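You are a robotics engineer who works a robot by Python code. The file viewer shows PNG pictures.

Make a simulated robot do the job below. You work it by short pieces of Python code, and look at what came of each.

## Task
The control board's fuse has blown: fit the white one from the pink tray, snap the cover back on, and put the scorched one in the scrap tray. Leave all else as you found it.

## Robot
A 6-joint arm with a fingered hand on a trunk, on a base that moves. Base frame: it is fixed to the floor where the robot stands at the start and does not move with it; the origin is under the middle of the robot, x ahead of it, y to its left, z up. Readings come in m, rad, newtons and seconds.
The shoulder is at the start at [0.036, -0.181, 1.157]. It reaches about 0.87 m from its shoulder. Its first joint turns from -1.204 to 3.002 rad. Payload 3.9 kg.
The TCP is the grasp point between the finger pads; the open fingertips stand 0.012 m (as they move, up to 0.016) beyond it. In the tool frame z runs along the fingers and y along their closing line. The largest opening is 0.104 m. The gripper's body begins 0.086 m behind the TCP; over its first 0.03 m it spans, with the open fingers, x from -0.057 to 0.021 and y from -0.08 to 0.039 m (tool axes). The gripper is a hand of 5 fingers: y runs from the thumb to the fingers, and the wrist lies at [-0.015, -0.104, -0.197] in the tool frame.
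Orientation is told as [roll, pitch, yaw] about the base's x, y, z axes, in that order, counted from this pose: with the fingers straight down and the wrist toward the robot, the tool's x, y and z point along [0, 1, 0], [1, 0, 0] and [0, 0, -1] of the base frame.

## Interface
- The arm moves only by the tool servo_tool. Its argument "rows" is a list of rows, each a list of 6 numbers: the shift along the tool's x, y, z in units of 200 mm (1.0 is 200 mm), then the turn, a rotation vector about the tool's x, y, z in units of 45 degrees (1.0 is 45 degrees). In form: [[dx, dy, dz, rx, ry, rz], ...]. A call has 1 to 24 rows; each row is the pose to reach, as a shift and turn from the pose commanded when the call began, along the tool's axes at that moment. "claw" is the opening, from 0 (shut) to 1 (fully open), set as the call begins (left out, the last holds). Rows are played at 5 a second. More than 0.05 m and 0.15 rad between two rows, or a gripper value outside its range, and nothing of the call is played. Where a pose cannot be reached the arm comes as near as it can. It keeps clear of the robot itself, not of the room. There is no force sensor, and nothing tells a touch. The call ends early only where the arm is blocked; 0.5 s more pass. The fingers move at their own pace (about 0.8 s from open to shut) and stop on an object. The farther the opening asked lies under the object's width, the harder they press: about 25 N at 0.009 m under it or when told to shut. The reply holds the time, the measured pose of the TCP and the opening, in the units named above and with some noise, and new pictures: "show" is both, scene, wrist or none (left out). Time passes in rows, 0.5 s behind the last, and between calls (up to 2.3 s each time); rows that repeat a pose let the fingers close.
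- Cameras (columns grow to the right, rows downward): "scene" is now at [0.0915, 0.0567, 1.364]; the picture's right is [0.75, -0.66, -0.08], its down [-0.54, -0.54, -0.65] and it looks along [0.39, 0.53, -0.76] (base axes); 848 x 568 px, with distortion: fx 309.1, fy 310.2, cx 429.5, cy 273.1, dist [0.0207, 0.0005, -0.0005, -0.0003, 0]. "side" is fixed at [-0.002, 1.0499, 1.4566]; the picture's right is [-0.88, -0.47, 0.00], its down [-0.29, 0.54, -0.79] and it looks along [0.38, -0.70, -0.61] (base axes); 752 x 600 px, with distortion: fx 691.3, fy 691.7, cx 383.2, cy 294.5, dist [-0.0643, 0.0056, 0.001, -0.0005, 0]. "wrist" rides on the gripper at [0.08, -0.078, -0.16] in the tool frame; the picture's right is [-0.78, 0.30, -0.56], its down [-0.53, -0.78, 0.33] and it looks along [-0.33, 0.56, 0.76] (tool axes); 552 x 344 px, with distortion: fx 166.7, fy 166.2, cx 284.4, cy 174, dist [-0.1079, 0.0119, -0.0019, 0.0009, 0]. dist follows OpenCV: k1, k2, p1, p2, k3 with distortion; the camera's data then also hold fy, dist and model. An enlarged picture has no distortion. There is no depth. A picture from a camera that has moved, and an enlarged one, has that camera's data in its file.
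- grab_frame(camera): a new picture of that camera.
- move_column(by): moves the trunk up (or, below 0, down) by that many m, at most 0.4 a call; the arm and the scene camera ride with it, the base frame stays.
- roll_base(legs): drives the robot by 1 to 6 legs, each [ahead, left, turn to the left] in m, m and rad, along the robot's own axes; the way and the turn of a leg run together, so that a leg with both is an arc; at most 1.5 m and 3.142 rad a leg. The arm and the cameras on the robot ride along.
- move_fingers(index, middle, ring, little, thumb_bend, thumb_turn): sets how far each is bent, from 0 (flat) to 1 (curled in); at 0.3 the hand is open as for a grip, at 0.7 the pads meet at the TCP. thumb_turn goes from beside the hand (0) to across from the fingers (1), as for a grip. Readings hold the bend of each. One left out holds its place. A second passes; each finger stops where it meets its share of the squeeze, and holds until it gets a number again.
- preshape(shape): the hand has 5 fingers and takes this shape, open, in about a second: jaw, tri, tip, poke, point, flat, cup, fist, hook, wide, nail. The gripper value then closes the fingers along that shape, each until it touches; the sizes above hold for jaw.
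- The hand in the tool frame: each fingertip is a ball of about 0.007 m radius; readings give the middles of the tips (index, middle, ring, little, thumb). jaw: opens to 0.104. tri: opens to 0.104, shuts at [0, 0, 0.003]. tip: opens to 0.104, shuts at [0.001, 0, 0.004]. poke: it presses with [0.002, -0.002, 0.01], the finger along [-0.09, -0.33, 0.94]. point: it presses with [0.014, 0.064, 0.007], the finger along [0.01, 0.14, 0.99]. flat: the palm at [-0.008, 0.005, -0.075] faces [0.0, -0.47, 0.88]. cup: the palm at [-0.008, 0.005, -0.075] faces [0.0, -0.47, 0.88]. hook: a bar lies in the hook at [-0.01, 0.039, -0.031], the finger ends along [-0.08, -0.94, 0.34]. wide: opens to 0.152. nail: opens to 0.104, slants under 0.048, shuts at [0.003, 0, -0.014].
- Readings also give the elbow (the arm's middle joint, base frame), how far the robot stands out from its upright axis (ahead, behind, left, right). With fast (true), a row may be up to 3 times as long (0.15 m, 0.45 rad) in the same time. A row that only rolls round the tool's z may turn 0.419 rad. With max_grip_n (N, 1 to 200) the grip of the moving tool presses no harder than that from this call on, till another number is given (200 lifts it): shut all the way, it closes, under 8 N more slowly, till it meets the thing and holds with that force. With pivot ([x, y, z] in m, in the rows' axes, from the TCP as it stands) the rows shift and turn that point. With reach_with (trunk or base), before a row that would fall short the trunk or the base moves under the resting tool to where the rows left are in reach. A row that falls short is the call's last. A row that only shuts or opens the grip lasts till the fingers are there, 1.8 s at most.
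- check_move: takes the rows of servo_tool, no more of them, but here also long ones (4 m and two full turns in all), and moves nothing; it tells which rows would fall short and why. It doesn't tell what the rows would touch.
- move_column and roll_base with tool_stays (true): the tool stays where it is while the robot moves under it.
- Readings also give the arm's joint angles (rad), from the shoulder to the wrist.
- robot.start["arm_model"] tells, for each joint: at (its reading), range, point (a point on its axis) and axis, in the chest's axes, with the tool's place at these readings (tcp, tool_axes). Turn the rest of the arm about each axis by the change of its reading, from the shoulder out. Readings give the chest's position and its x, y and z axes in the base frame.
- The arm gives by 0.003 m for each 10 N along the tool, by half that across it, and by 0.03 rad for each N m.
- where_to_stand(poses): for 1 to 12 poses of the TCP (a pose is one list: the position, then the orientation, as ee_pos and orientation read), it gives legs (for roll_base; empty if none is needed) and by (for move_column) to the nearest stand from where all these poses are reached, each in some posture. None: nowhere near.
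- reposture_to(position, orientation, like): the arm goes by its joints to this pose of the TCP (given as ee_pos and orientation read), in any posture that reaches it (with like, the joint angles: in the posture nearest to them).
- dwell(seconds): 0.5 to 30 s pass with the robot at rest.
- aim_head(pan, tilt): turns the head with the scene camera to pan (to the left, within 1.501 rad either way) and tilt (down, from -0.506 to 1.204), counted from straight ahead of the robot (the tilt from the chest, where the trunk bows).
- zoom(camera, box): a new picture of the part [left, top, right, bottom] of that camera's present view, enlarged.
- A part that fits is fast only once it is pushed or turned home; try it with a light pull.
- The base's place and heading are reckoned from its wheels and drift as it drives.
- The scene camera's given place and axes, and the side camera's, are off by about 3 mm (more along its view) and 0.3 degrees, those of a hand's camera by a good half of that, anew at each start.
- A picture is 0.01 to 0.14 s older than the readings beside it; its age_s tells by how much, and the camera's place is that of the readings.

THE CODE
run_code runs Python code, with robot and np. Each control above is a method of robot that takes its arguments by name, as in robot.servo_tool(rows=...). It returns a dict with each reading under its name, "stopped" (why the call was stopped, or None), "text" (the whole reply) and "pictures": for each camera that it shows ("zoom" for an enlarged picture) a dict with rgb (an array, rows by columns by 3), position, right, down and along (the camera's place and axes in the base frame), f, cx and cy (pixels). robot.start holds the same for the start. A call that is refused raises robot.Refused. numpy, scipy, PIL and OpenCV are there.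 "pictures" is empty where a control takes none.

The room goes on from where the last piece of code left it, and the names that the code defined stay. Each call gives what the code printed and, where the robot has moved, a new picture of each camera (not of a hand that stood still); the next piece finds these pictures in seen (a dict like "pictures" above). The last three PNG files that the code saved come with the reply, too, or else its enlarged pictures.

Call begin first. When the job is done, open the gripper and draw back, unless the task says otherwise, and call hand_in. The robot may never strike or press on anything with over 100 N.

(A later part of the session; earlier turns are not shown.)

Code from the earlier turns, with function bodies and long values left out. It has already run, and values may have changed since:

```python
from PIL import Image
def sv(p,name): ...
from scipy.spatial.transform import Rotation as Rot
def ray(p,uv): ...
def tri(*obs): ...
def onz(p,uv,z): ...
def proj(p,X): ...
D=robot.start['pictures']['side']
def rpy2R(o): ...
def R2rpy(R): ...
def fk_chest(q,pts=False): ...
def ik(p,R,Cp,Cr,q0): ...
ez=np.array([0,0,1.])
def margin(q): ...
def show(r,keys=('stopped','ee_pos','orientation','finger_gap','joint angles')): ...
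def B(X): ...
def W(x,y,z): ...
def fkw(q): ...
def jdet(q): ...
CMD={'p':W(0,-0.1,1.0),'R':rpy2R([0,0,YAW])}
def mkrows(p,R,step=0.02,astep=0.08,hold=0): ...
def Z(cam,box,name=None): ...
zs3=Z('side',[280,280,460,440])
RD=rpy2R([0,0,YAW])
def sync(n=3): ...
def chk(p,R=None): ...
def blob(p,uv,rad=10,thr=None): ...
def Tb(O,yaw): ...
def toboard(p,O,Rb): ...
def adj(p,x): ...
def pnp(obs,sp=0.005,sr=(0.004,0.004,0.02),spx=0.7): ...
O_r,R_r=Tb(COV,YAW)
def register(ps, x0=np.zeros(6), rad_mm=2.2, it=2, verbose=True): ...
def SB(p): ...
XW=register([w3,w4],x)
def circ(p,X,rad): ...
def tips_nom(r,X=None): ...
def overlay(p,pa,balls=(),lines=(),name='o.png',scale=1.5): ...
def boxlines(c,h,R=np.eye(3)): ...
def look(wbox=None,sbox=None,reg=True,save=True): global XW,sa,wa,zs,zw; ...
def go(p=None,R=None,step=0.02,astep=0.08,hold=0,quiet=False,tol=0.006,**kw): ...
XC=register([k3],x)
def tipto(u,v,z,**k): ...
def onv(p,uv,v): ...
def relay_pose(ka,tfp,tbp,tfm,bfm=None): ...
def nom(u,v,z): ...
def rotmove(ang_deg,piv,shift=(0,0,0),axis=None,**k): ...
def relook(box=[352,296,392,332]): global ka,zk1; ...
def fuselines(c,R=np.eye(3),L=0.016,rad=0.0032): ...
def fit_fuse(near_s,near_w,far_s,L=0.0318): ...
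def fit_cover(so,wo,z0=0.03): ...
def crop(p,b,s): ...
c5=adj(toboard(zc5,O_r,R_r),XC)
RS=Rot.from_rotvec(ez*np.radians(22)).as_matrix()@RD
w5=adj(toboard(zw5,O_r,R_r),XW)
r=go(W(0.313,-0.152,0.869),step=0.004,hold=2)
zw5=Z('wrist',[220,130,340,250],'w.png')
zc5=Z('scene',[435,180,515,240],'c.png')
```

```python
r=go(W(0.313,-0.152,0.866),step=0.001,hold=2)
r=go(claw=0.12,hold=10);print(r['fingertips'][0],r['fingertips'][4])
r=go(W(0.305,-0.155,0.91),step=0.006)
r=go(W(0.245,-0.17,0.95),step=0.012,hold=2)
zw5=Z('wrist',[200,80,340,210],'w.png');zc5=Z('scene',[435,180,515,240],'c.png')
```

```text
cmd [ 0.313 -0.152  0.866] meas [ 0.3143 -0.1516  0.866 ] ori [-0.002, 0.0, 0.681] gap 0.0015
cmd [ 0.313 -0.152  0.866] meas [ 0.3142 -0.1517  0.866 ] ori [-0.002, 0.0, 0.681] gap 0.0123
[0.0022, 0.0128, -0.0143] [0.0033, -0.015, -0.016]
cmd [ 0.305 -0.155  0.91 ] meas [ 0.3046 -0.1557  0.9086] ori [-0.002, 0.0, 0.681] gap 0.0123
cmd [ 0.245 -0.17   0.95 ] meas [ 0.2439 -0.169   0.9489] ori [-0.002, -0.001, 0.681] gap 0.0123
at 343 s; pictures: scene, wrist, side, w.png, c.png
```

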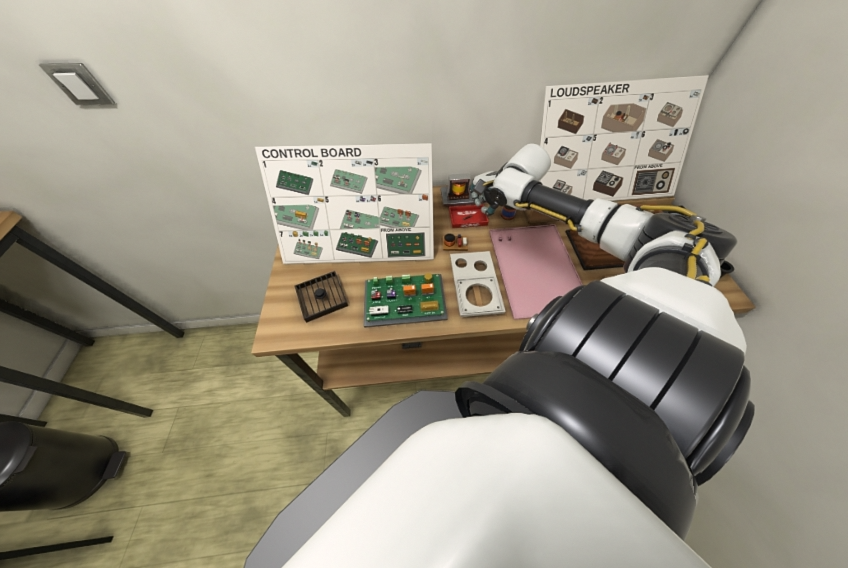

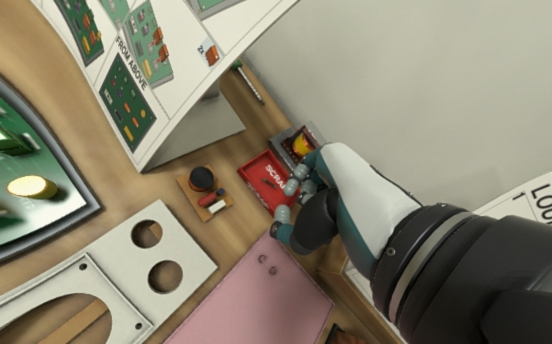

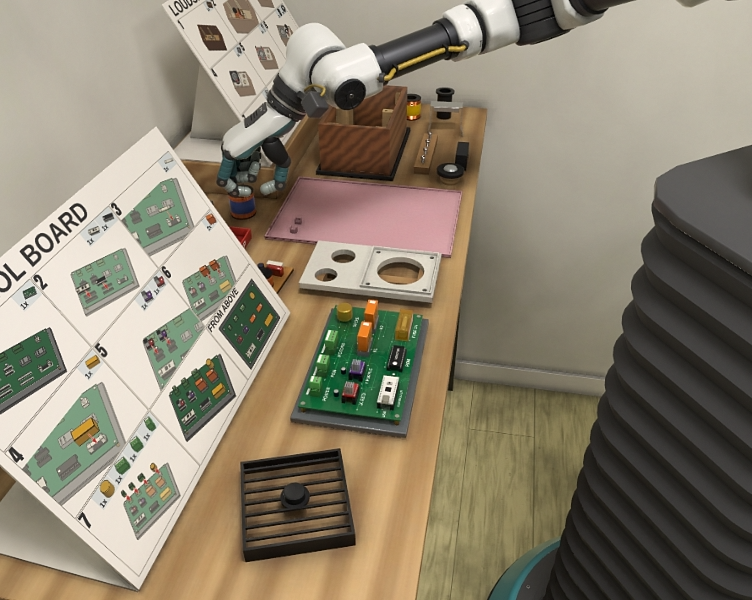

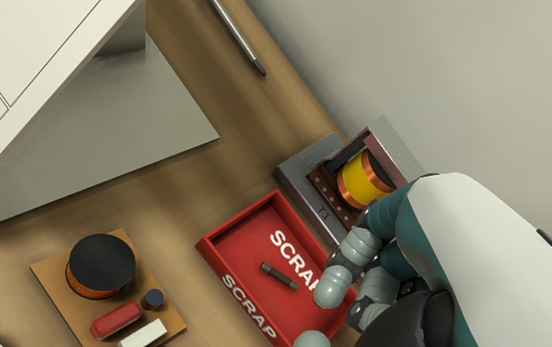

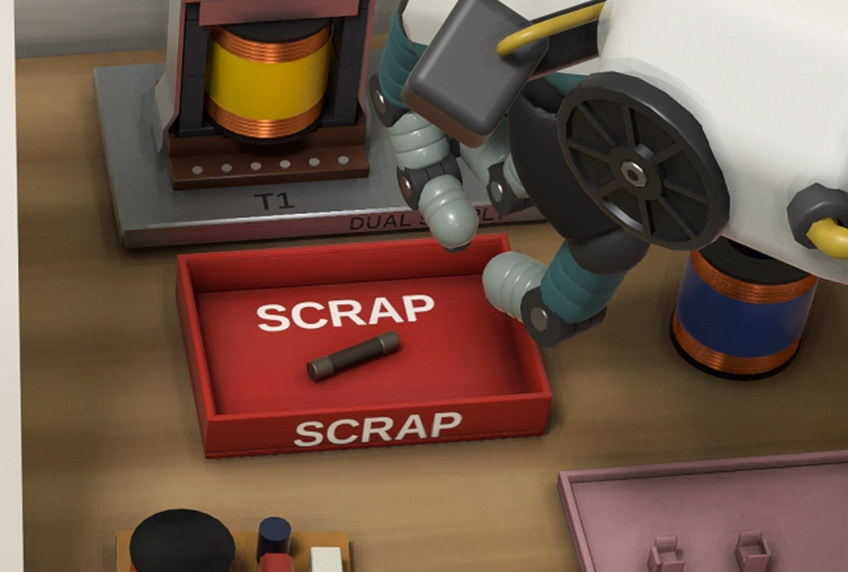

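```python
r=go(W(0.245,-0.165,0.985),step=0.012,hold=1)
r=robot.roll_base(legs=[[-0.24,0.183,0.0]]);print(r['stopped'],r['robot x, y, heading'],B(r['ee_pos']))
r=robot.preshape(shape='jaw');r=sync(1)
r=go(claw=1.0,max_grip_n=200,hold=3)
r=robot.dwell(seconds=2)
zs3n=Z('side',[280,280,460,440])
Image.fromarray(np.hstack([np.asarray(zs3['rgb']),np.asarray(zs3n['rgb'])]).astype(np.uint8)).save('cmp.png')
now=robot.grab_frame(camera='side')['pictures']['side']
d=np.abs(np.asarray(now['rgb']).astype(float)-np.asarray(D['rgb']).astype(float)).max(2)
Image.fromarray(np.clip(d*3,0,255).astype(np.uint8)).save('diff.png')
```

```text
cmd [ 0.245 -0.165  0.985] meas [ 0.245  -0.1644  0.9845] ori [-0.002, -0.001, 0.681] gap 0.0123
None [-0.4338, 0.2592, 0.933] [-0.0642 -0.1722  0.9837]
cmd [-0.0637 -0.172   0.9834] meas [-0.0637 -0.1721  0.9834] ori [-0.002, 0.0, 0.67] gap 0.1017
at 351 s; pictures: scene, wrist, side, cmp.png, diff.png
```

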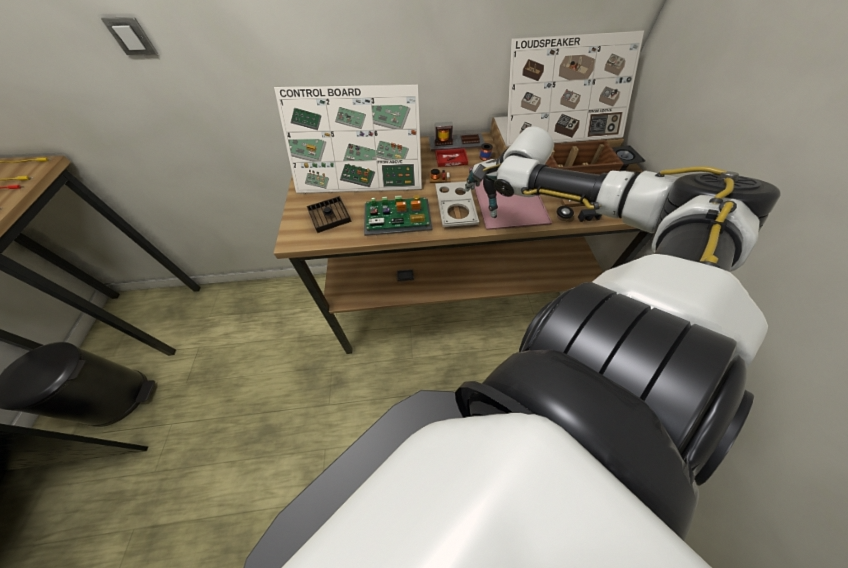

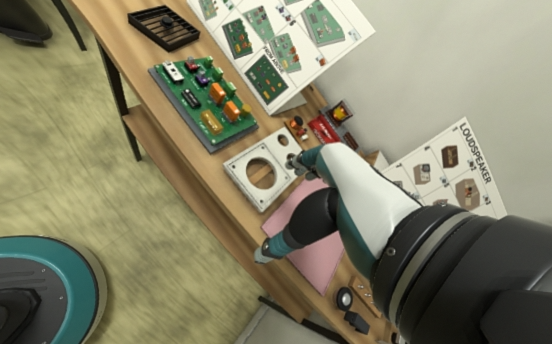

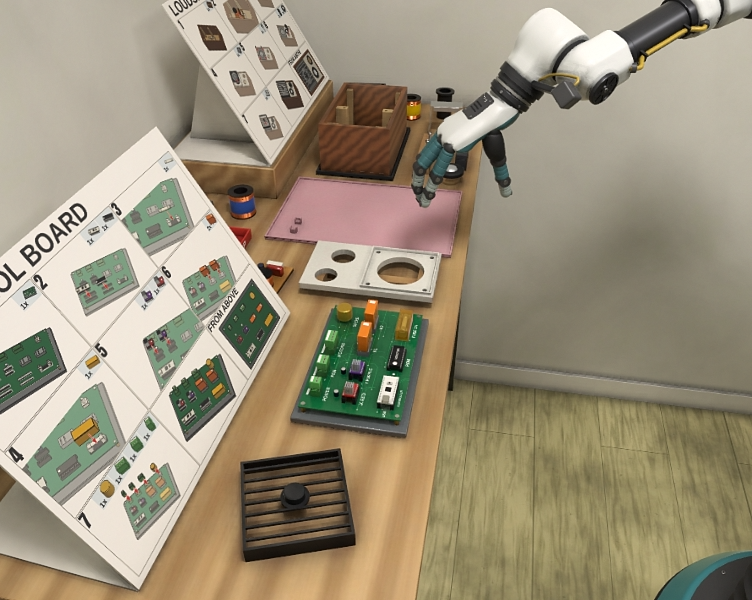

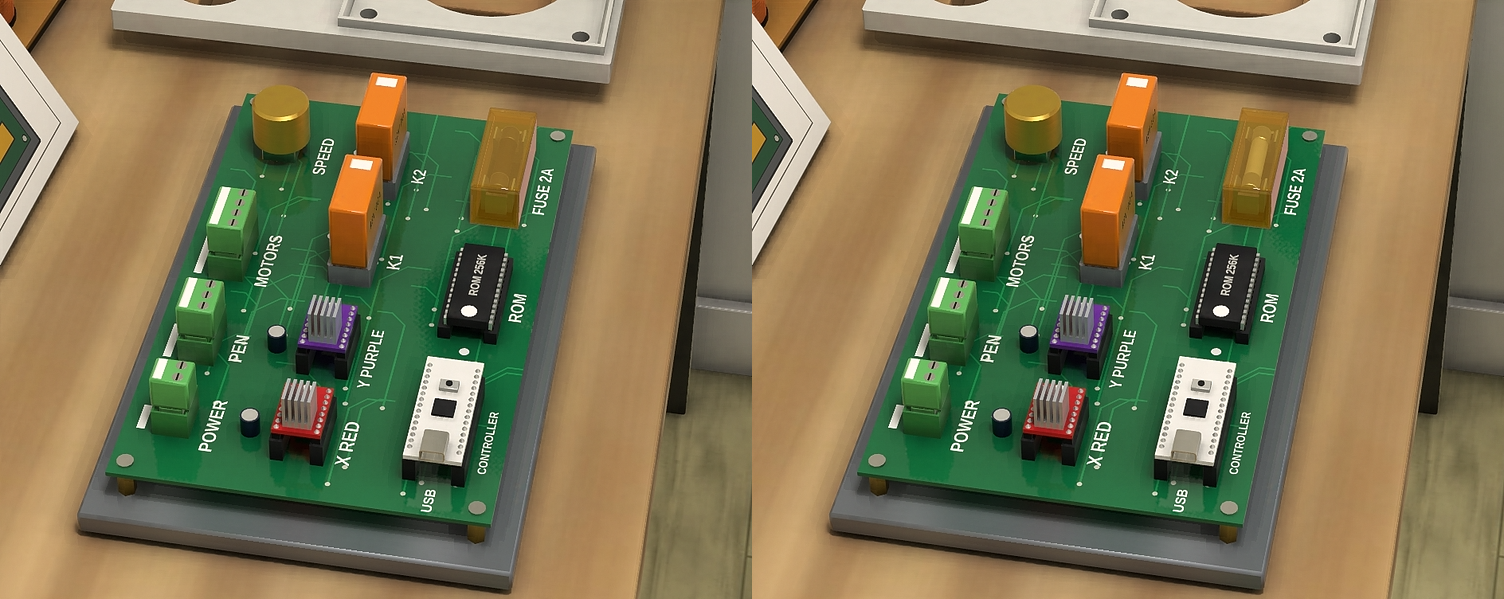

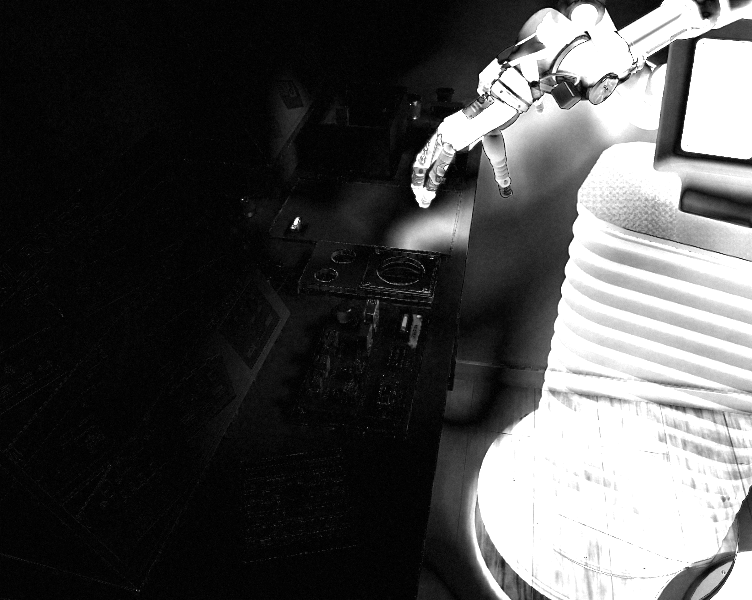

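```python
Z('scene',[425,120,505,180],'c.png');Z('side',[365,295,435,352],'s.png');print(r['finger_gap'],r['ee_pos'])
```

```text
0.1017 [0.2915, 0.2491, 0.9834]
at 351 s; pictures: c.png, s.png
```

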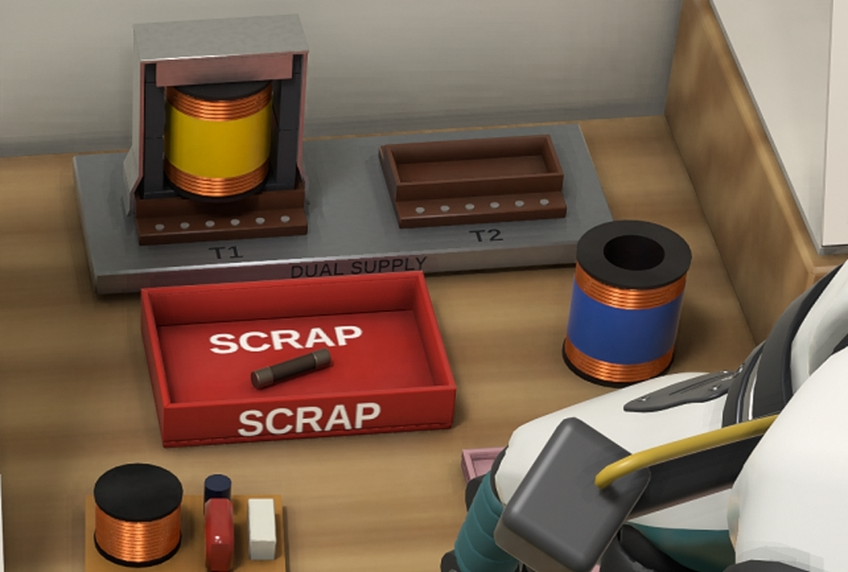

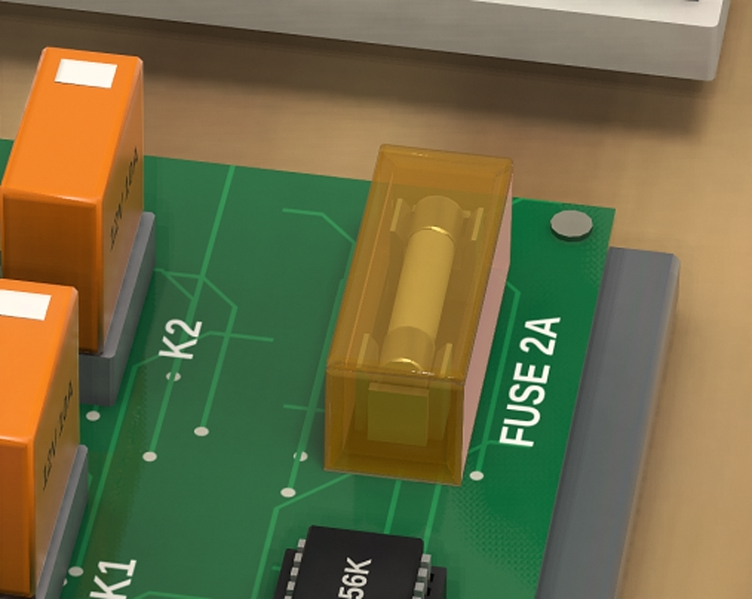

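Request:
hand_in()

```text
Handed in.
```

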